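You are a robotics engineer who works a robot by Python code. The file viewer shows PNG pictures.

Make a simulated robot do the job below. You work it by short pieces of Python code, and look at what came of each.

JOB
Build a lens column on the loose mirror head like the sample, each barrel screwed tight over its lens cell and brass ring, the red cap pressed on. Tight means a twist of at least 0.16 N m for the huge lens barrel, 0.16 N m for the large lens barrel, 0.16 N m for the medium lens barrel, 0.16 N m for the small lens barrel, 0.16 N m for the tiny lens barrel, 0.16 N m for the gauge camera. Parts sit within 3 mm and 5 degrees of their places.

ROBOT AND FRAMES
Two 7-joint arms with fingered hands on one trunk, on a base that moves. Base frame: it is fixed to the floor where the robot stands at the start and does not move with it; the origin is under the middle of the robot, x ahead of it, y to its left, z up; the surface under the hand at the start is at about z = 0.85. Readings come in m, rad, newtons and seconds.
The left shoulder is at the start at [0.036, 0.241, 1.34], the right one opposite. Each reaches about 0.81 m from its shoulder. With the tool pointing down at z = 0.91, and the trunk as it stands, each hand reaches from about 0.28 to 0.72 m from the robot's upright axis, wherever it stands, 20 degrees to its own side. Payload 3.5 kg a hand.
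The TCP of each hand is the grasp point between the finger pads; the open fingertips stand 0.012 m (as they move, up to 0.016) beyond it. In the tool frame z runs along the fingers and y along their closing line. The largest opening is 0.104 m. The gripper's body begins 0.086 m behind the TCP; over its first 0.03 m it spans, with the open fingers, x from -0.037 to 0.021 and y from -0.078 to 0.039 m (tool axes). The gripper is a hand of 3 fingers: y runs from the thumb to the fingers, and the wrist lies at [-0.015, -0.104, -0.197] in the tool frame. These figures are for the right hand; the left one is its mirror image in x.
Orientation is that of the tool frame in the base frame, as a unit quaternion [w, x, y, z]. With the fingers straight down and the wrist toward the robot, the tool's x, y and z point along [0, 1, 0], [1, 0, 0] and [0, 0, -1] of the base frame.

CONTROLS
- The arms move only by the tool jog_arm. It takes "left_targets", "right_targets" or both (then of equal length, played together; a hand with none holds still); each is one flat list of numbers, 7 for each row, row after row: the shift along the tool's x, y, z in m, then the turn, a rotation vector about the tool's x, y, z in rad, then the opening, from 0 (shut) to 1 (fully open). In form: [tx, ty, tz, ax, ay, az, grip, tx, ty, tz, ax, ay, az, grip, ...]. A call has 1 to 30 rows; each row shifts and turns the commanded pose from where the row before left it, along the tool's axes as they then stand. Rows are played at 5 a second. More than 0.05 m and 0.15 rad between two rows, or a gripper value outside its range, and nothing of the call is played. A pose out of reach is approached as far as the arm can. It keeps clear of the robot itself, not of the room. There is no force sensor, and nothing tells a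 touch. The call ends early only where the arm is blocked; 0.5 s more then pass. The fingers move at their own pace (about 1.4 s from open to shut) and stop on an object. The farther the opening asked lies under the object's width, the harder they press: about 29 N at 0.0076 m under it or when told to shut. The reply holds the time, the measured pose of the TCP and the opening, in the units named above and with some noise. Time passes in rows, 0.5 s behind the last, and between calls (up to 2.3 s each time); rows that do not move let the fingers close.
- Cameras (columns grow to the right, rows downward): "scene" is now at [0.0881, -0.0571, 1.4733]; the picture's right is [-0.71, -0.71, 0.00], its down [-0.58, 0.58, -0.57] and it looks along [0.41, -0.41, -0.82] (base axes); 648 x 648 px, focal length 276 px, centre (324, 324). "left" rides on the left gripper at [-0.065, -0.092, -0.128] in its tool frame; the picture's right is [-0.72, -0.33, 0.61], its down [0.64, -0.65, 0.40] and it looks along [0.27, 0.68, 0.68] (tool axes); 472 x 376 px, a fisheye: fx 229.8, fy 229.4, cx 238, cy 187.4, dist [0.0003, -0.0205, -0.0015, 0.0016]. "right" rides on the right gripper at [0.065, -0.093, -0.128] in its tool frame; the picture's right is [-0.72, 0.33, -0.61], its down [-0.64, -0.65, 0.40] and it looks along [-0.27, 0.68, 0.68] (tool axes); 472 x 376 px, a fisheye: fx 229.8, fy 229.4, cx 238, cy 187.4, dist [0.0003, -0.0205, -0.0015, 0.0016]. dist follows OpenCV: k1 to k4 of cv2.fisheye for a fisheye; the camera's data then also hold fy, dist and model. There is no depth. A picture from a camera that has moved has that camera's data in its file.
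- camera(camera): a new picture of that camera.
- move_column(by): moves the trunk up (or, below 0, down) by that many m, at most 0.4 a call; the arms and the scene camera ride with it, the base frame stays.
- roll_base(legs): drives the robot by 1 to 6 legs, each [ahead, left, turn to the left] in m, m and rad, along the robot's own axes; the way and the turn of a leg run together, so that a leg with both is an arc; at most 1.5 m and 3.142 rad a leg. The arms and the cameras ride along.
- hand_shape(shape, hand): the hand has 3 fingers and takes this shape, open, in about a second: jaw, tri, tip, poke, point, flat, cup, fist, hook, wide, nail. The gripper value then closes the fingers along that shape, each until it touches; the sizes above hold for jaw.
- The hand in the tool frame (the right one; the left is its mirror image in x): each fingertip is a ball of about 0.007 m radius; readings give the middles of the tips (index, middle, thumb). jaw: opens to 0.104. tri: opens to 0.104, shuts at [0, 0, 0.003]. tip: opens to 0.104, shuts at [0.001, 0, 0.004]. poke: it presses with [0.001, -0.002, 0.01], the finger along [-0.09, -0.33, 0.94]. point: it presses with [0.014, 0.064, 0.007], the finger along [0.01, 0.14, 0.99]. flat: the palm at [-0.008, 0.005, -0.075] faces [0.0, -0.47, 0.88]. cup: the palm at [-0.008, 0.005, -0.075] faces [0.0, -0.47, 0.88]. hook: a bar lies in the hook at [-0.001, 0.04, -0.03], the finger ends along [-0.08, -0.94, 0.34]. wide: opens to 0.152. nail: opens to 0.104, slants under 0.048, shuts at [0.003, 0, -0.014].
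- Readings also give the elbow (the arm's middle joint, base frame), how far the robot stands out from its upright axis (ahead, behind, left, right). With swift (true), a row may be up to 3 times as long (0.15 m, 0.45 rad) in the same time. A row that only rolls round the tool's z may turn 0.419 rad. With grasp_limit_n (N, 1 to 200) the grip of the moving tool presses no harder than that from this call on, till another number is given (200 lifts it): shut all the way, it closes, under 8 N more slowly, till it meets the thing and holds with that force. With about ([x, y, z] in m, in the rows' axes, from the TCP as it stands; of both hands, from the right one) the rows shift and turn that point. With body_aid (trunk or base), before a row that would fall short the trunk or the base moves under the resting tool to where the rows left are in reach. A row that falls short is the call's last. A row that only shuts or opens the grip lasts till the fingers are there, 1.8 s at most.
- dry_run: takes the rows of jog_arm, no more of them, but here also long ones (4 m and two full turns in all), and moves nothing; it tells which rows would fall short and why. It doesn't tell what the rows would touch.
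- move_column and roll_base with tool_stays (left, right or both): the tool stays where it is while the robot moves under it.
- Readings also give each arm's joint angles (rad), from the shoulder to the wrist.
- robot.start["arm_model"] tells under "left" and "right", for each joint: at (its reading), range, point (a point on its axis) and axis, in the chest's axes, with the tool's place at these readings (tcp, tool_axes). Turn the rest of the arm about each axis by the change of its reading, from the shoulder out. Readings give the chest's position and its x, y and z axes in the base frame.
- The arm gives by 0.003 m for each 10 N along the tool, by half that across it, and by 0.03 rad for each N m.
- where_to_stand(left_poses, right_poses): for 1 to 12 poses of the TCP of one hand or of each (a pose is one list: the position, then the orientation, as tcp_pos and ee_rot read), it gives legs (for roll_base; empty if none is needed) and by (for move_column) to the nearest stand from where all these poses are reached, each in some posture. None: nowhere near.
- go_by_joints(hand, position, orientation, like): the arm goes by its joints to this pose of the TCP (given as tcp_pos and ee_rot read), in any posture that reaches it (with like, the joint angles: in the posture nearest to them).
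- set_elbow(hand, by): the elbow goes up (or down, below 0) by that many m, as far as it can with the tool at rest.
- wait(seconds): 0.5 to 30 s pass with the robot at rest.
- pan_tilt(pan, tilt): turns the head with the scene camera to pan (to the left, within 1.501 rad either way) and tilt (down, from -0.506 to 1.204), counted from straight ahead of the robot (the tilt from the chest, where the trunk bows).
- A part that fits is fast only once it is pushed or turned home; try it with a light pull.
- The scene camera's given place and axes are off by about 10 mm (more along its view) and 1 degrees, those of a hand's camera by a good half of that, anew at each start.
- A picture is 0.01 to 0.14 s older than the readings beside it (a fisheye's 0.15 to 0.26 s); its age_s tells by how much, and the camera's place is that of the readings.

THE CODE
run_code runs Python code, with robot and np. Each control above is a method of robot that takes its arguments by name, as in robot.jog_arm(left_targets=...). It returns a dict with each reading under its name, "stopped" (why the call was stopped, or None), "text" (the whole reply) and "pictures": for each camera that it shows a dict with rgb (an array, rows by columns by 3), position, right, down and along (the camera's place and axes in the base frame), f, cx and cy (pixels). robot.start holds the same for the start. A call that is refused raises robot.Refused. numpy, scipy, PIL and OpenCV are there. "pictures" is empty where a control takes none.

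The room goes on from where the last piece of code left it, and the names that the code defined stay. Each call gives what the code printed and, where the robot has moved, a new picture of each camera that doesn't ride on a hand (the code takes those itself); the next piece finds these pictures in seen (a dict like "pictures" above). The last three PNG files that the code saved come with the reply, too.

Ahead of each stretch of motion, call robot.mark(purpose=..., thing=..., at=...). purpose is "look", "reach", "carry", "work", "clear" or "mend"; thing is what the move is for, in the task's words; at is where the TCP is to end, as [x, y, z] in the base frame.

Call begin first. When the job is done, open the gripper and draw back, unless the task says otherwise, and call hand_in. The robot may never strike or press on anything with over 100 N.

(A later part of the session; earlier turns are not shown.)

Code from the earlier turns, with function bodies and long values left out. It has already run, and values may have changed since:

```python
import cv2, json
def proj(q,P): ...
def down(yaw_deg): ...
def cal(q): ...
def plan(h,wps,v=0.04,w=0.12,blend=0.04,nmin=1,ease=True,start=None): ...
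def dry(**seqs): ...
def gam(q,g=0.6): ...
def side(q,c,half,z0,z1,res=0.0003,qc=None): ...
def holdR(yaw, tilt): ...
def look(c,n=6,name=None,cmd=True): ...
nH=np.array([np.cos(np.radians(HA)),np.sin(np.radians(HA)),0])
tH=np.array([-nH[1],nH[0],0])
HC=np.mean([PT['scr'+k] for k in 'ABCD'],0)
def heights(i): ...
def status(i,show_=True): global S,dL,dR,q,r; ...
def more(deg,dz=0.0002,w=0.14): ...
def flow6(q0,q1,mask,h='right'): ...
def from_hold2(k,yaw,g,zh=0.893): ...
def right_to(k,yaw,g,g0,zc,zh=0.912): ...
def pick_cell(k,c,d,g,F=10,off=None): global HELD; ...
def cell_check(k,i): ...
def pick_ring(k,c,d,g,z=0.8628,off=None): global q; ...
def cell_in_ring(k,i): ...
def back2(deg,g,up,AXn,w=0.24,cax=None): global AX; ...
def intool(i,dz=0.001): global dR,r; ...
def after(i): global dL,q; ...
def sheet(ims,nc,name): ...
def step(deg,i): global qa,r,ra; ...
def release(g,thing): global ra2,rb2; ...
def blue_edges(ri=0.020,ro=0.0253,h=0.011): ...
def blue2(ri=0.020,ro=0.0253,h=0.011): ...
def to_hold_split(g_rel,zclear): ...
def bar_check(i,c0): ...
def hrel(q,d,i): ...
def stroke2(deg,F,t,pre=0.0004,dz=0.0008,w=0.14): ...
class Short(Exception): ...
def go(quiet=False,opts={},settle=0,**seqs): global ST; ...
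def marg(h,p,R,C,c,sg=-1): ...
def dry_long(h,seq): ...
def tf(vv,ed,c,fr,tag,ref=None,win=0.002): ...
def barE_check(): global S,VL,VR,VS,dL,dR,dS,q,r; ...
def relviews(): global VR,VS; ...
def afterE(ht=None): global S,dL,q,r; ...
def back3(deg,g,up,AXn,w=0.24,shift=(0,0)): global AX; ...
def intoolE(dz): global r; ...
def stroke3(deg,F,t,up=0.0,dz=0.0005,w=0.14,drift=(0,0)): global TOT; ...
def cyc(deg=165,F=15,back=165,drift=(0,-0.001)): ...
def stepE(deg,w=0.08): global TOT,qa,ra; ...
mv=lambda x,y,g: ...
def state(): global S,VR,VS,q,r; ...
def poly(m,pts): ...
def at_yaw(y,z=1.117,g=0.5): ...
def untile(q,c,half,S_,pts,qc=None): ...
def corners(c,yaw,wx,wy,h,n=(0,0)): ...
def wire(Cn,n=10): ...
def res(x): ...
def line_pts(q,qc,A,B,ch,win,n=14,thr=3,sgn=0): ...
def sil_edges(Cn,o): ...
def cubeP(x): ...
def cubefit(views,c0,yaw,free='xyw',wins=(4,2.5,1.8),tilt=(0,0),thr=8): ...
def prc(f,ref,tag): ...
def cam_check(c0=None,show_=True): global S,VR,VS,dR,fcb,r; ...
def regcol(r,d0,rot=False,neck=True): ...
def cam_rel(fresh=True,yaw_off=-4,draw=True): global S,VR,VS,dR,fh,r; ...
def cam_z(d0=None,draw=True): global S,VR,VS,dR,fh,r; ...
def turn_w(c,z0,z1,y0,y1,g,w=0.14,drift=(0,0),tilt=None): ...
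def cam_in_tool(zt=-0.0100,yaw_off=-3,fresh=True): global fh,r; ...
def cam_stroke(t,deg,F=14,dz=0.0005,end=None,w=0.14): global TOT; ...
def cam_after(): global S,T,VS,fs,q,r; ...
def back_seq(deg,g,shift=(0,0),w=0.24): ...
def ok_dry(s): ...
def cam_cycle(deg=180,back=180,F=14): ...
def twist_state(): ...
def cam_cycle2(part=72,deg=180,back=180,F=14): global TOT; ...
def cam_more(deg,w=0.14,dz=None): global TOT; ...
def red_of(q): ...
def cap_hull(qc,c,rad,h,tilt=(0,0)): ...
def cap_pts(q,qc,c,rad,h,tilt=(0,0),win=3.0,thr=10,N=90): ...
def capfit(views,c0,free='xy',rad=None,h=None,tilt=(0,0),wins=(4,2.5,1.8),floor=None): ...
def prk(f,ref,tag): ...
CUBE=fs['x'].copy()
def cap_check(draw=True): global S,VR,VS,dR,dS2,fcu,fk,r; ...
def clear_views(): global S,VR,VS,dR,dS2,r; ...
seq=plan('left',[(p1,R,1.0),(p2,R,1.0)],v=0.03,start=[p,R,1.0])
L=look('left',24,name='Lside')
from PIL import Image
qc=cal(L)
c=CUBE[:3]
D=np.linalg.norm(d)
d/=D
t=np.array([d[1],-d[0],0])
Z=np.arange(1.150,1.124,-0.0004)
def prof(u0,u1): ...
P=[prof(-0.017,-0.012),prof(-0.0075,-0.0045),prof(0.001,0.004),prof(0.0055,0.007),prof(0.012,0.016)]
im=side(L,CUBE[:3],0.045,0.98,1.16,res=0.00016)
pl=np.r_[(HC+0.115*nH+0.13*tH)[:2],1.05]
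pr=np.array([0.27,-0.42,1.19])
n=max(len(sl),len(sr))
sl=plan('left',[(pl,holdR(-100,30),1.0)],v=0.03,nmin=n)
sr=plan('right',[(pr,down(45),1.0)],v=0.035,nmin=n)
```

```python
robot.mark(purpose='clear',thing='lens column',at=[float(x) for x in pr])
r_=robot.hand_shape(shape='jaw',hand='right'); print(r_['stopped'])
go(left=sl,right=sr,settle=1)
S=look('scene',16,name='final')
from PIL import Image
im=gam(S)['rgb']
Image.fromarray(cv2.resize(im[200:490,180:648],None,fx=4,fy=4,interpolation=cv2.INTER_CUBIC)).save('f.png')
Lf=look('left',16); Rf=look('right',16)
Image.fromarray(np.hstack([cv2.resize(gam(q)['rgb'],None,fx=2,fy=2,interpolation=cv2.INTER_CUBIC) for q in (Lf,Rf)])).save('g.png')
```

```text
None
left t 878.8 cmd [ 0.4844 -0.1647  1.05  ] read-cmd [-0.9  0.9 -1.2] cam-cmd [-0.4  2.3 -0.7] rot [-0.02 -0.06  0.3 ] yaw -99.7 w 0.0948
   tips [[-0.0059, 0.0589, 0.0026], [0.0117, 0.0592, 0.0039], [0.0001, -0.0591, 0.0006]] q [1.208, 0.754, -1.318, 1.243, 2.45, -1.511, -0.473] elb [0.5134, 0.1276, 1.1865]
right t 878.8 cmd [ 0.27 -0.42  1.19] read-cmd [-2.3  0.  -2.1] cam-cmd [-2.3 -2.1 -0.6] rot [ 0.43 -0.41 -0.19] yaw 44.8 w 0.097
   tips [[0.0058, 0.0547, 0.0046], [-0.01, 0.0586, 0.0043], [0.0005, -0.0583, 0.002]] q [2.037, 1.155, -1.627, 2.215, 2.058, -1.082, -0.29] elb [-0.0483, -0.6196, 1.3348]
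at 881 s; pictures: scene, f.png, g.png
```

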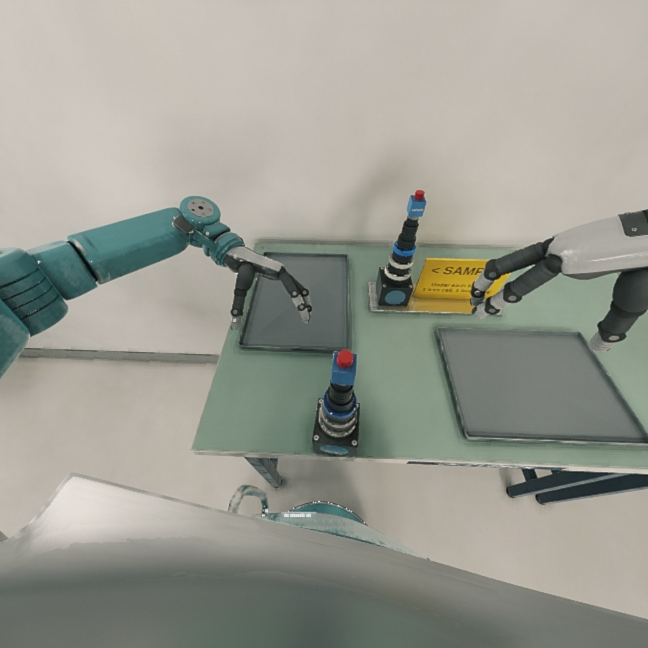

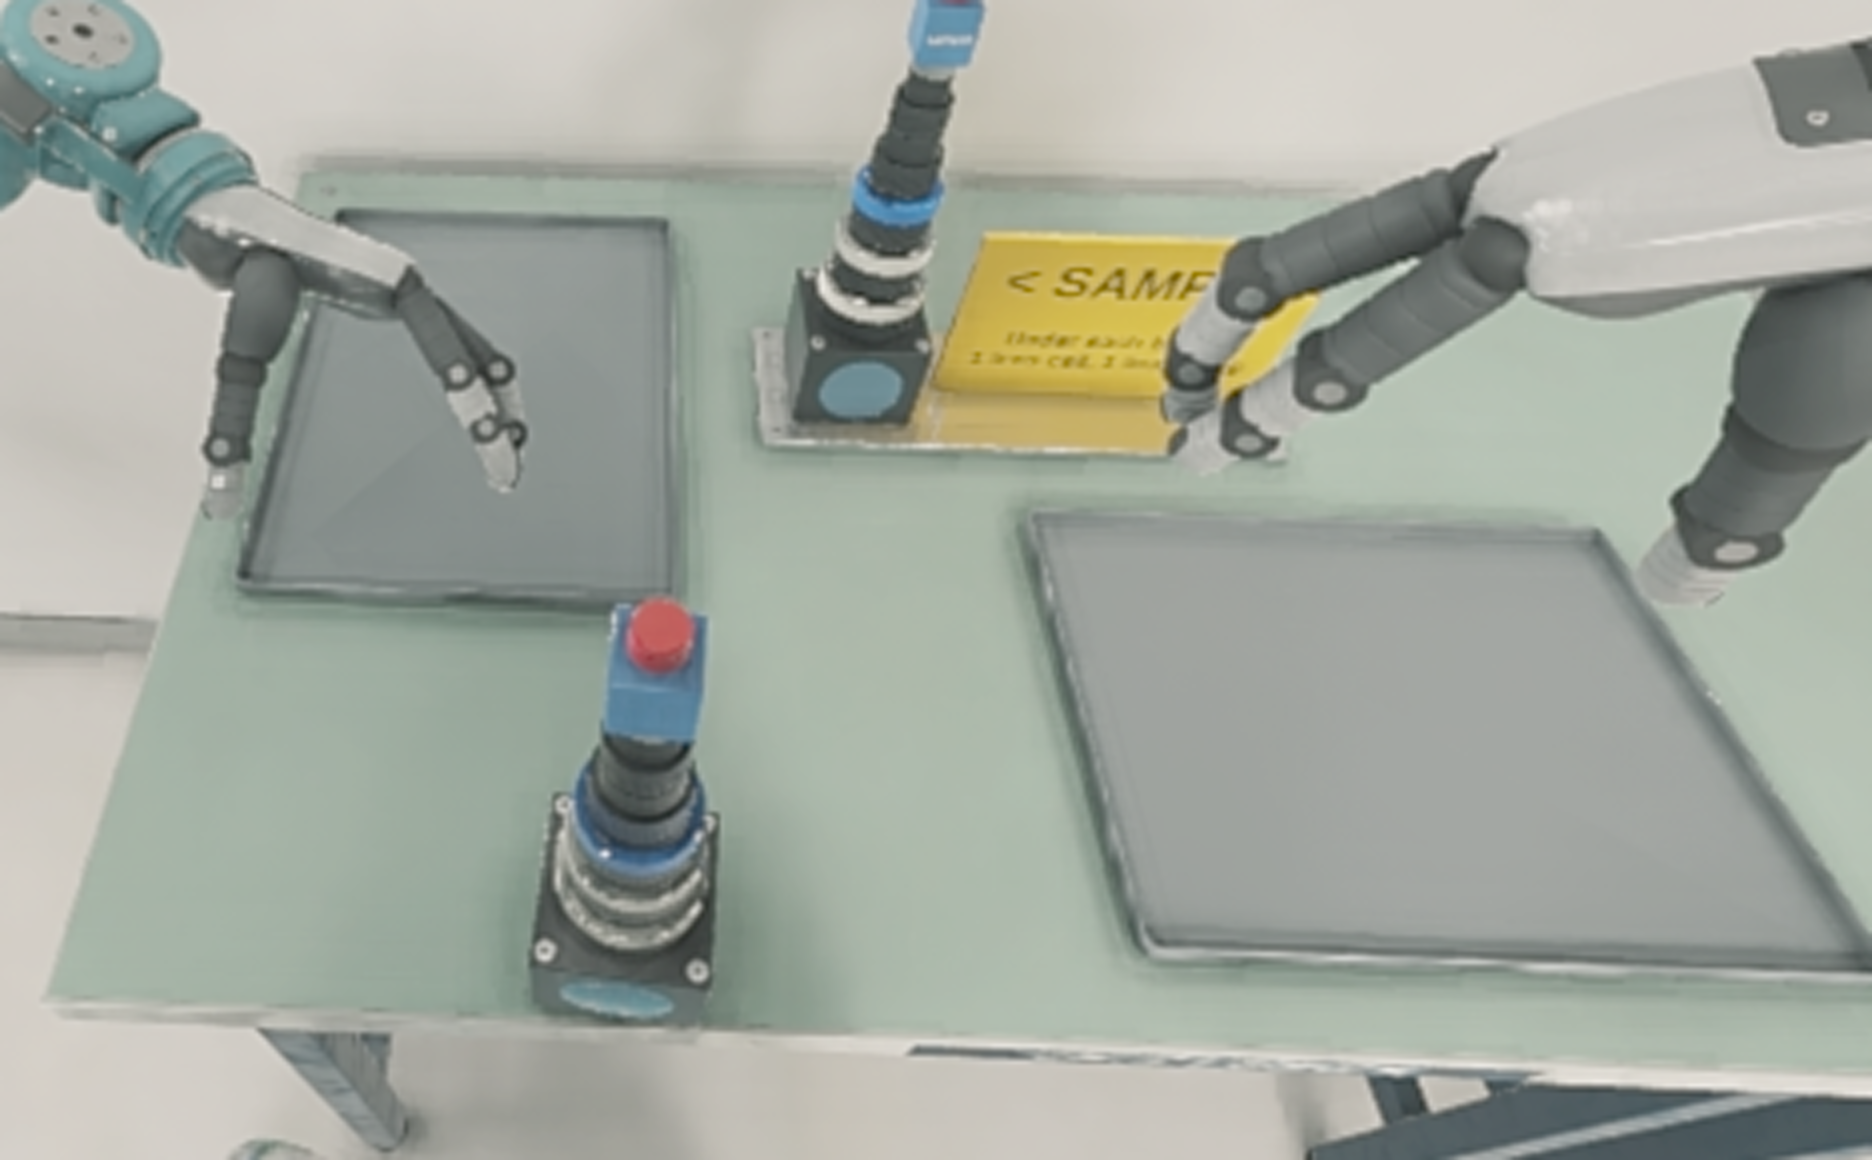

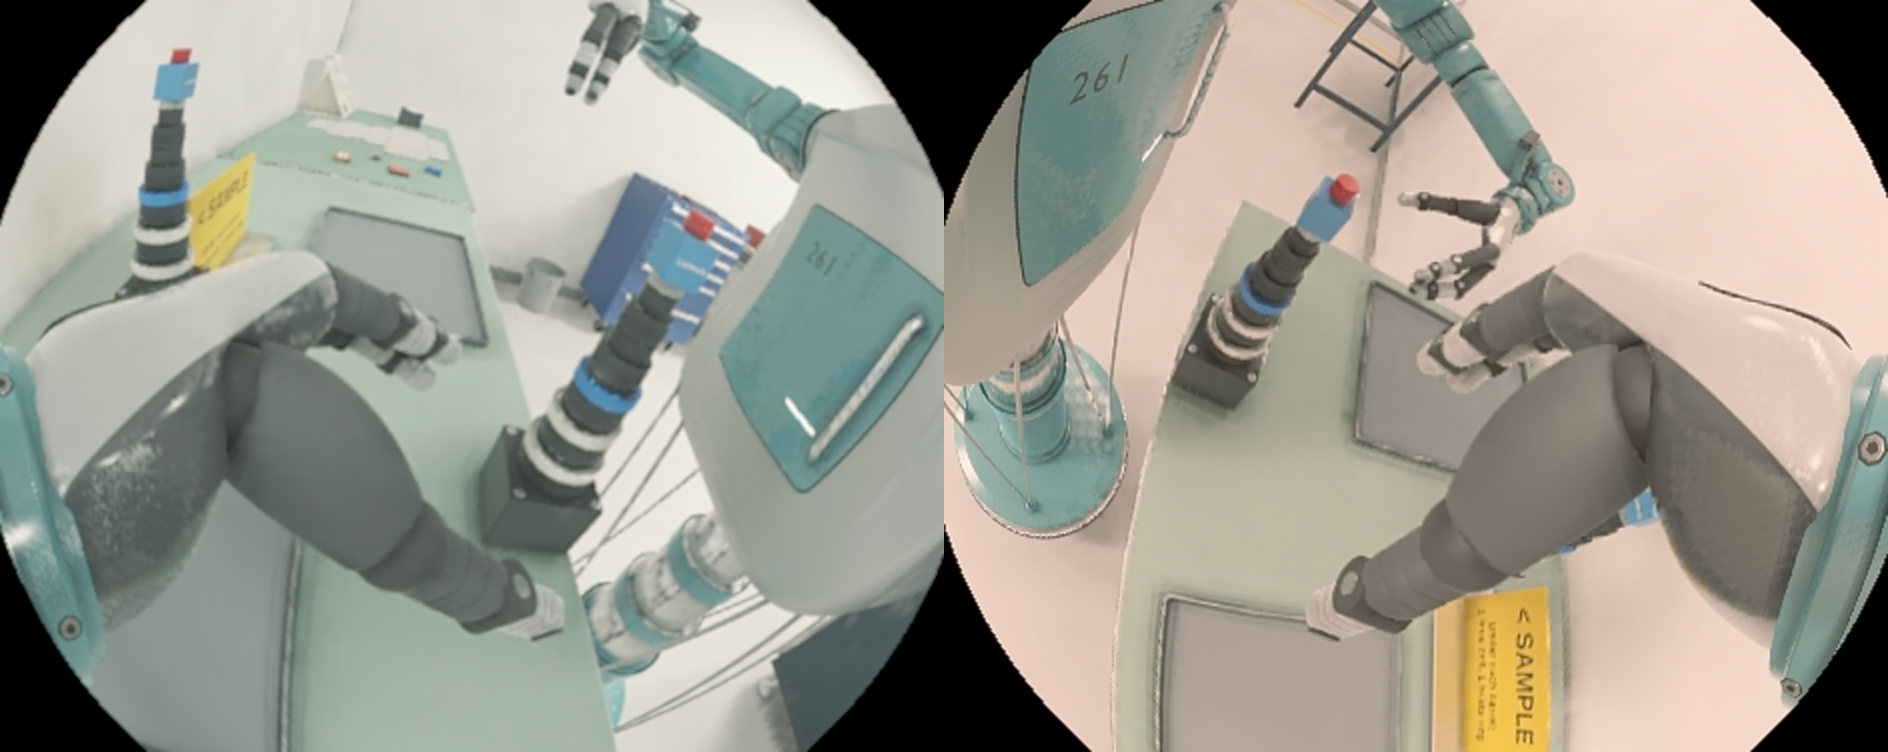

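```python
a=side(Lf,CUBE[:3],0.055,0.84,1.16,res=0.0003)
b=side(Lf,np.array([0.61,-0.506,1.1]),0.055,0.84,1.16,res=0.0003)
Image.fromarray(np.hstack([a,b])).save('c.png')
```

```text
at 881 s; pictures: c.png
```

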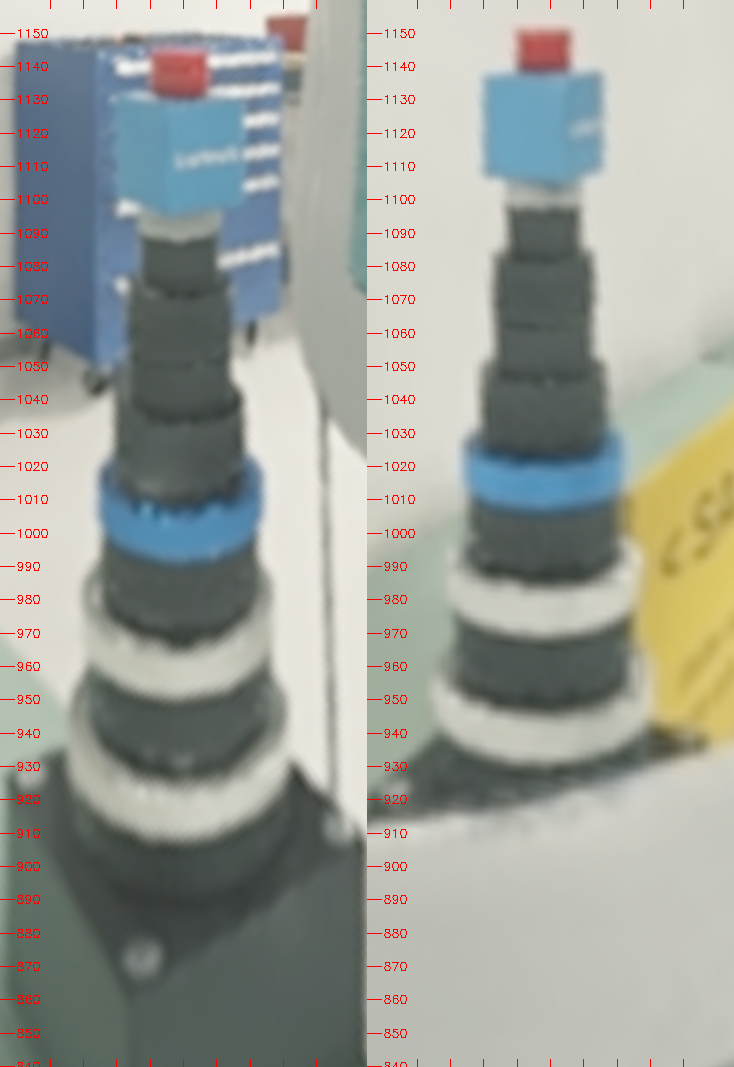

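Request:
hand_in()

```text
Handed in.
```

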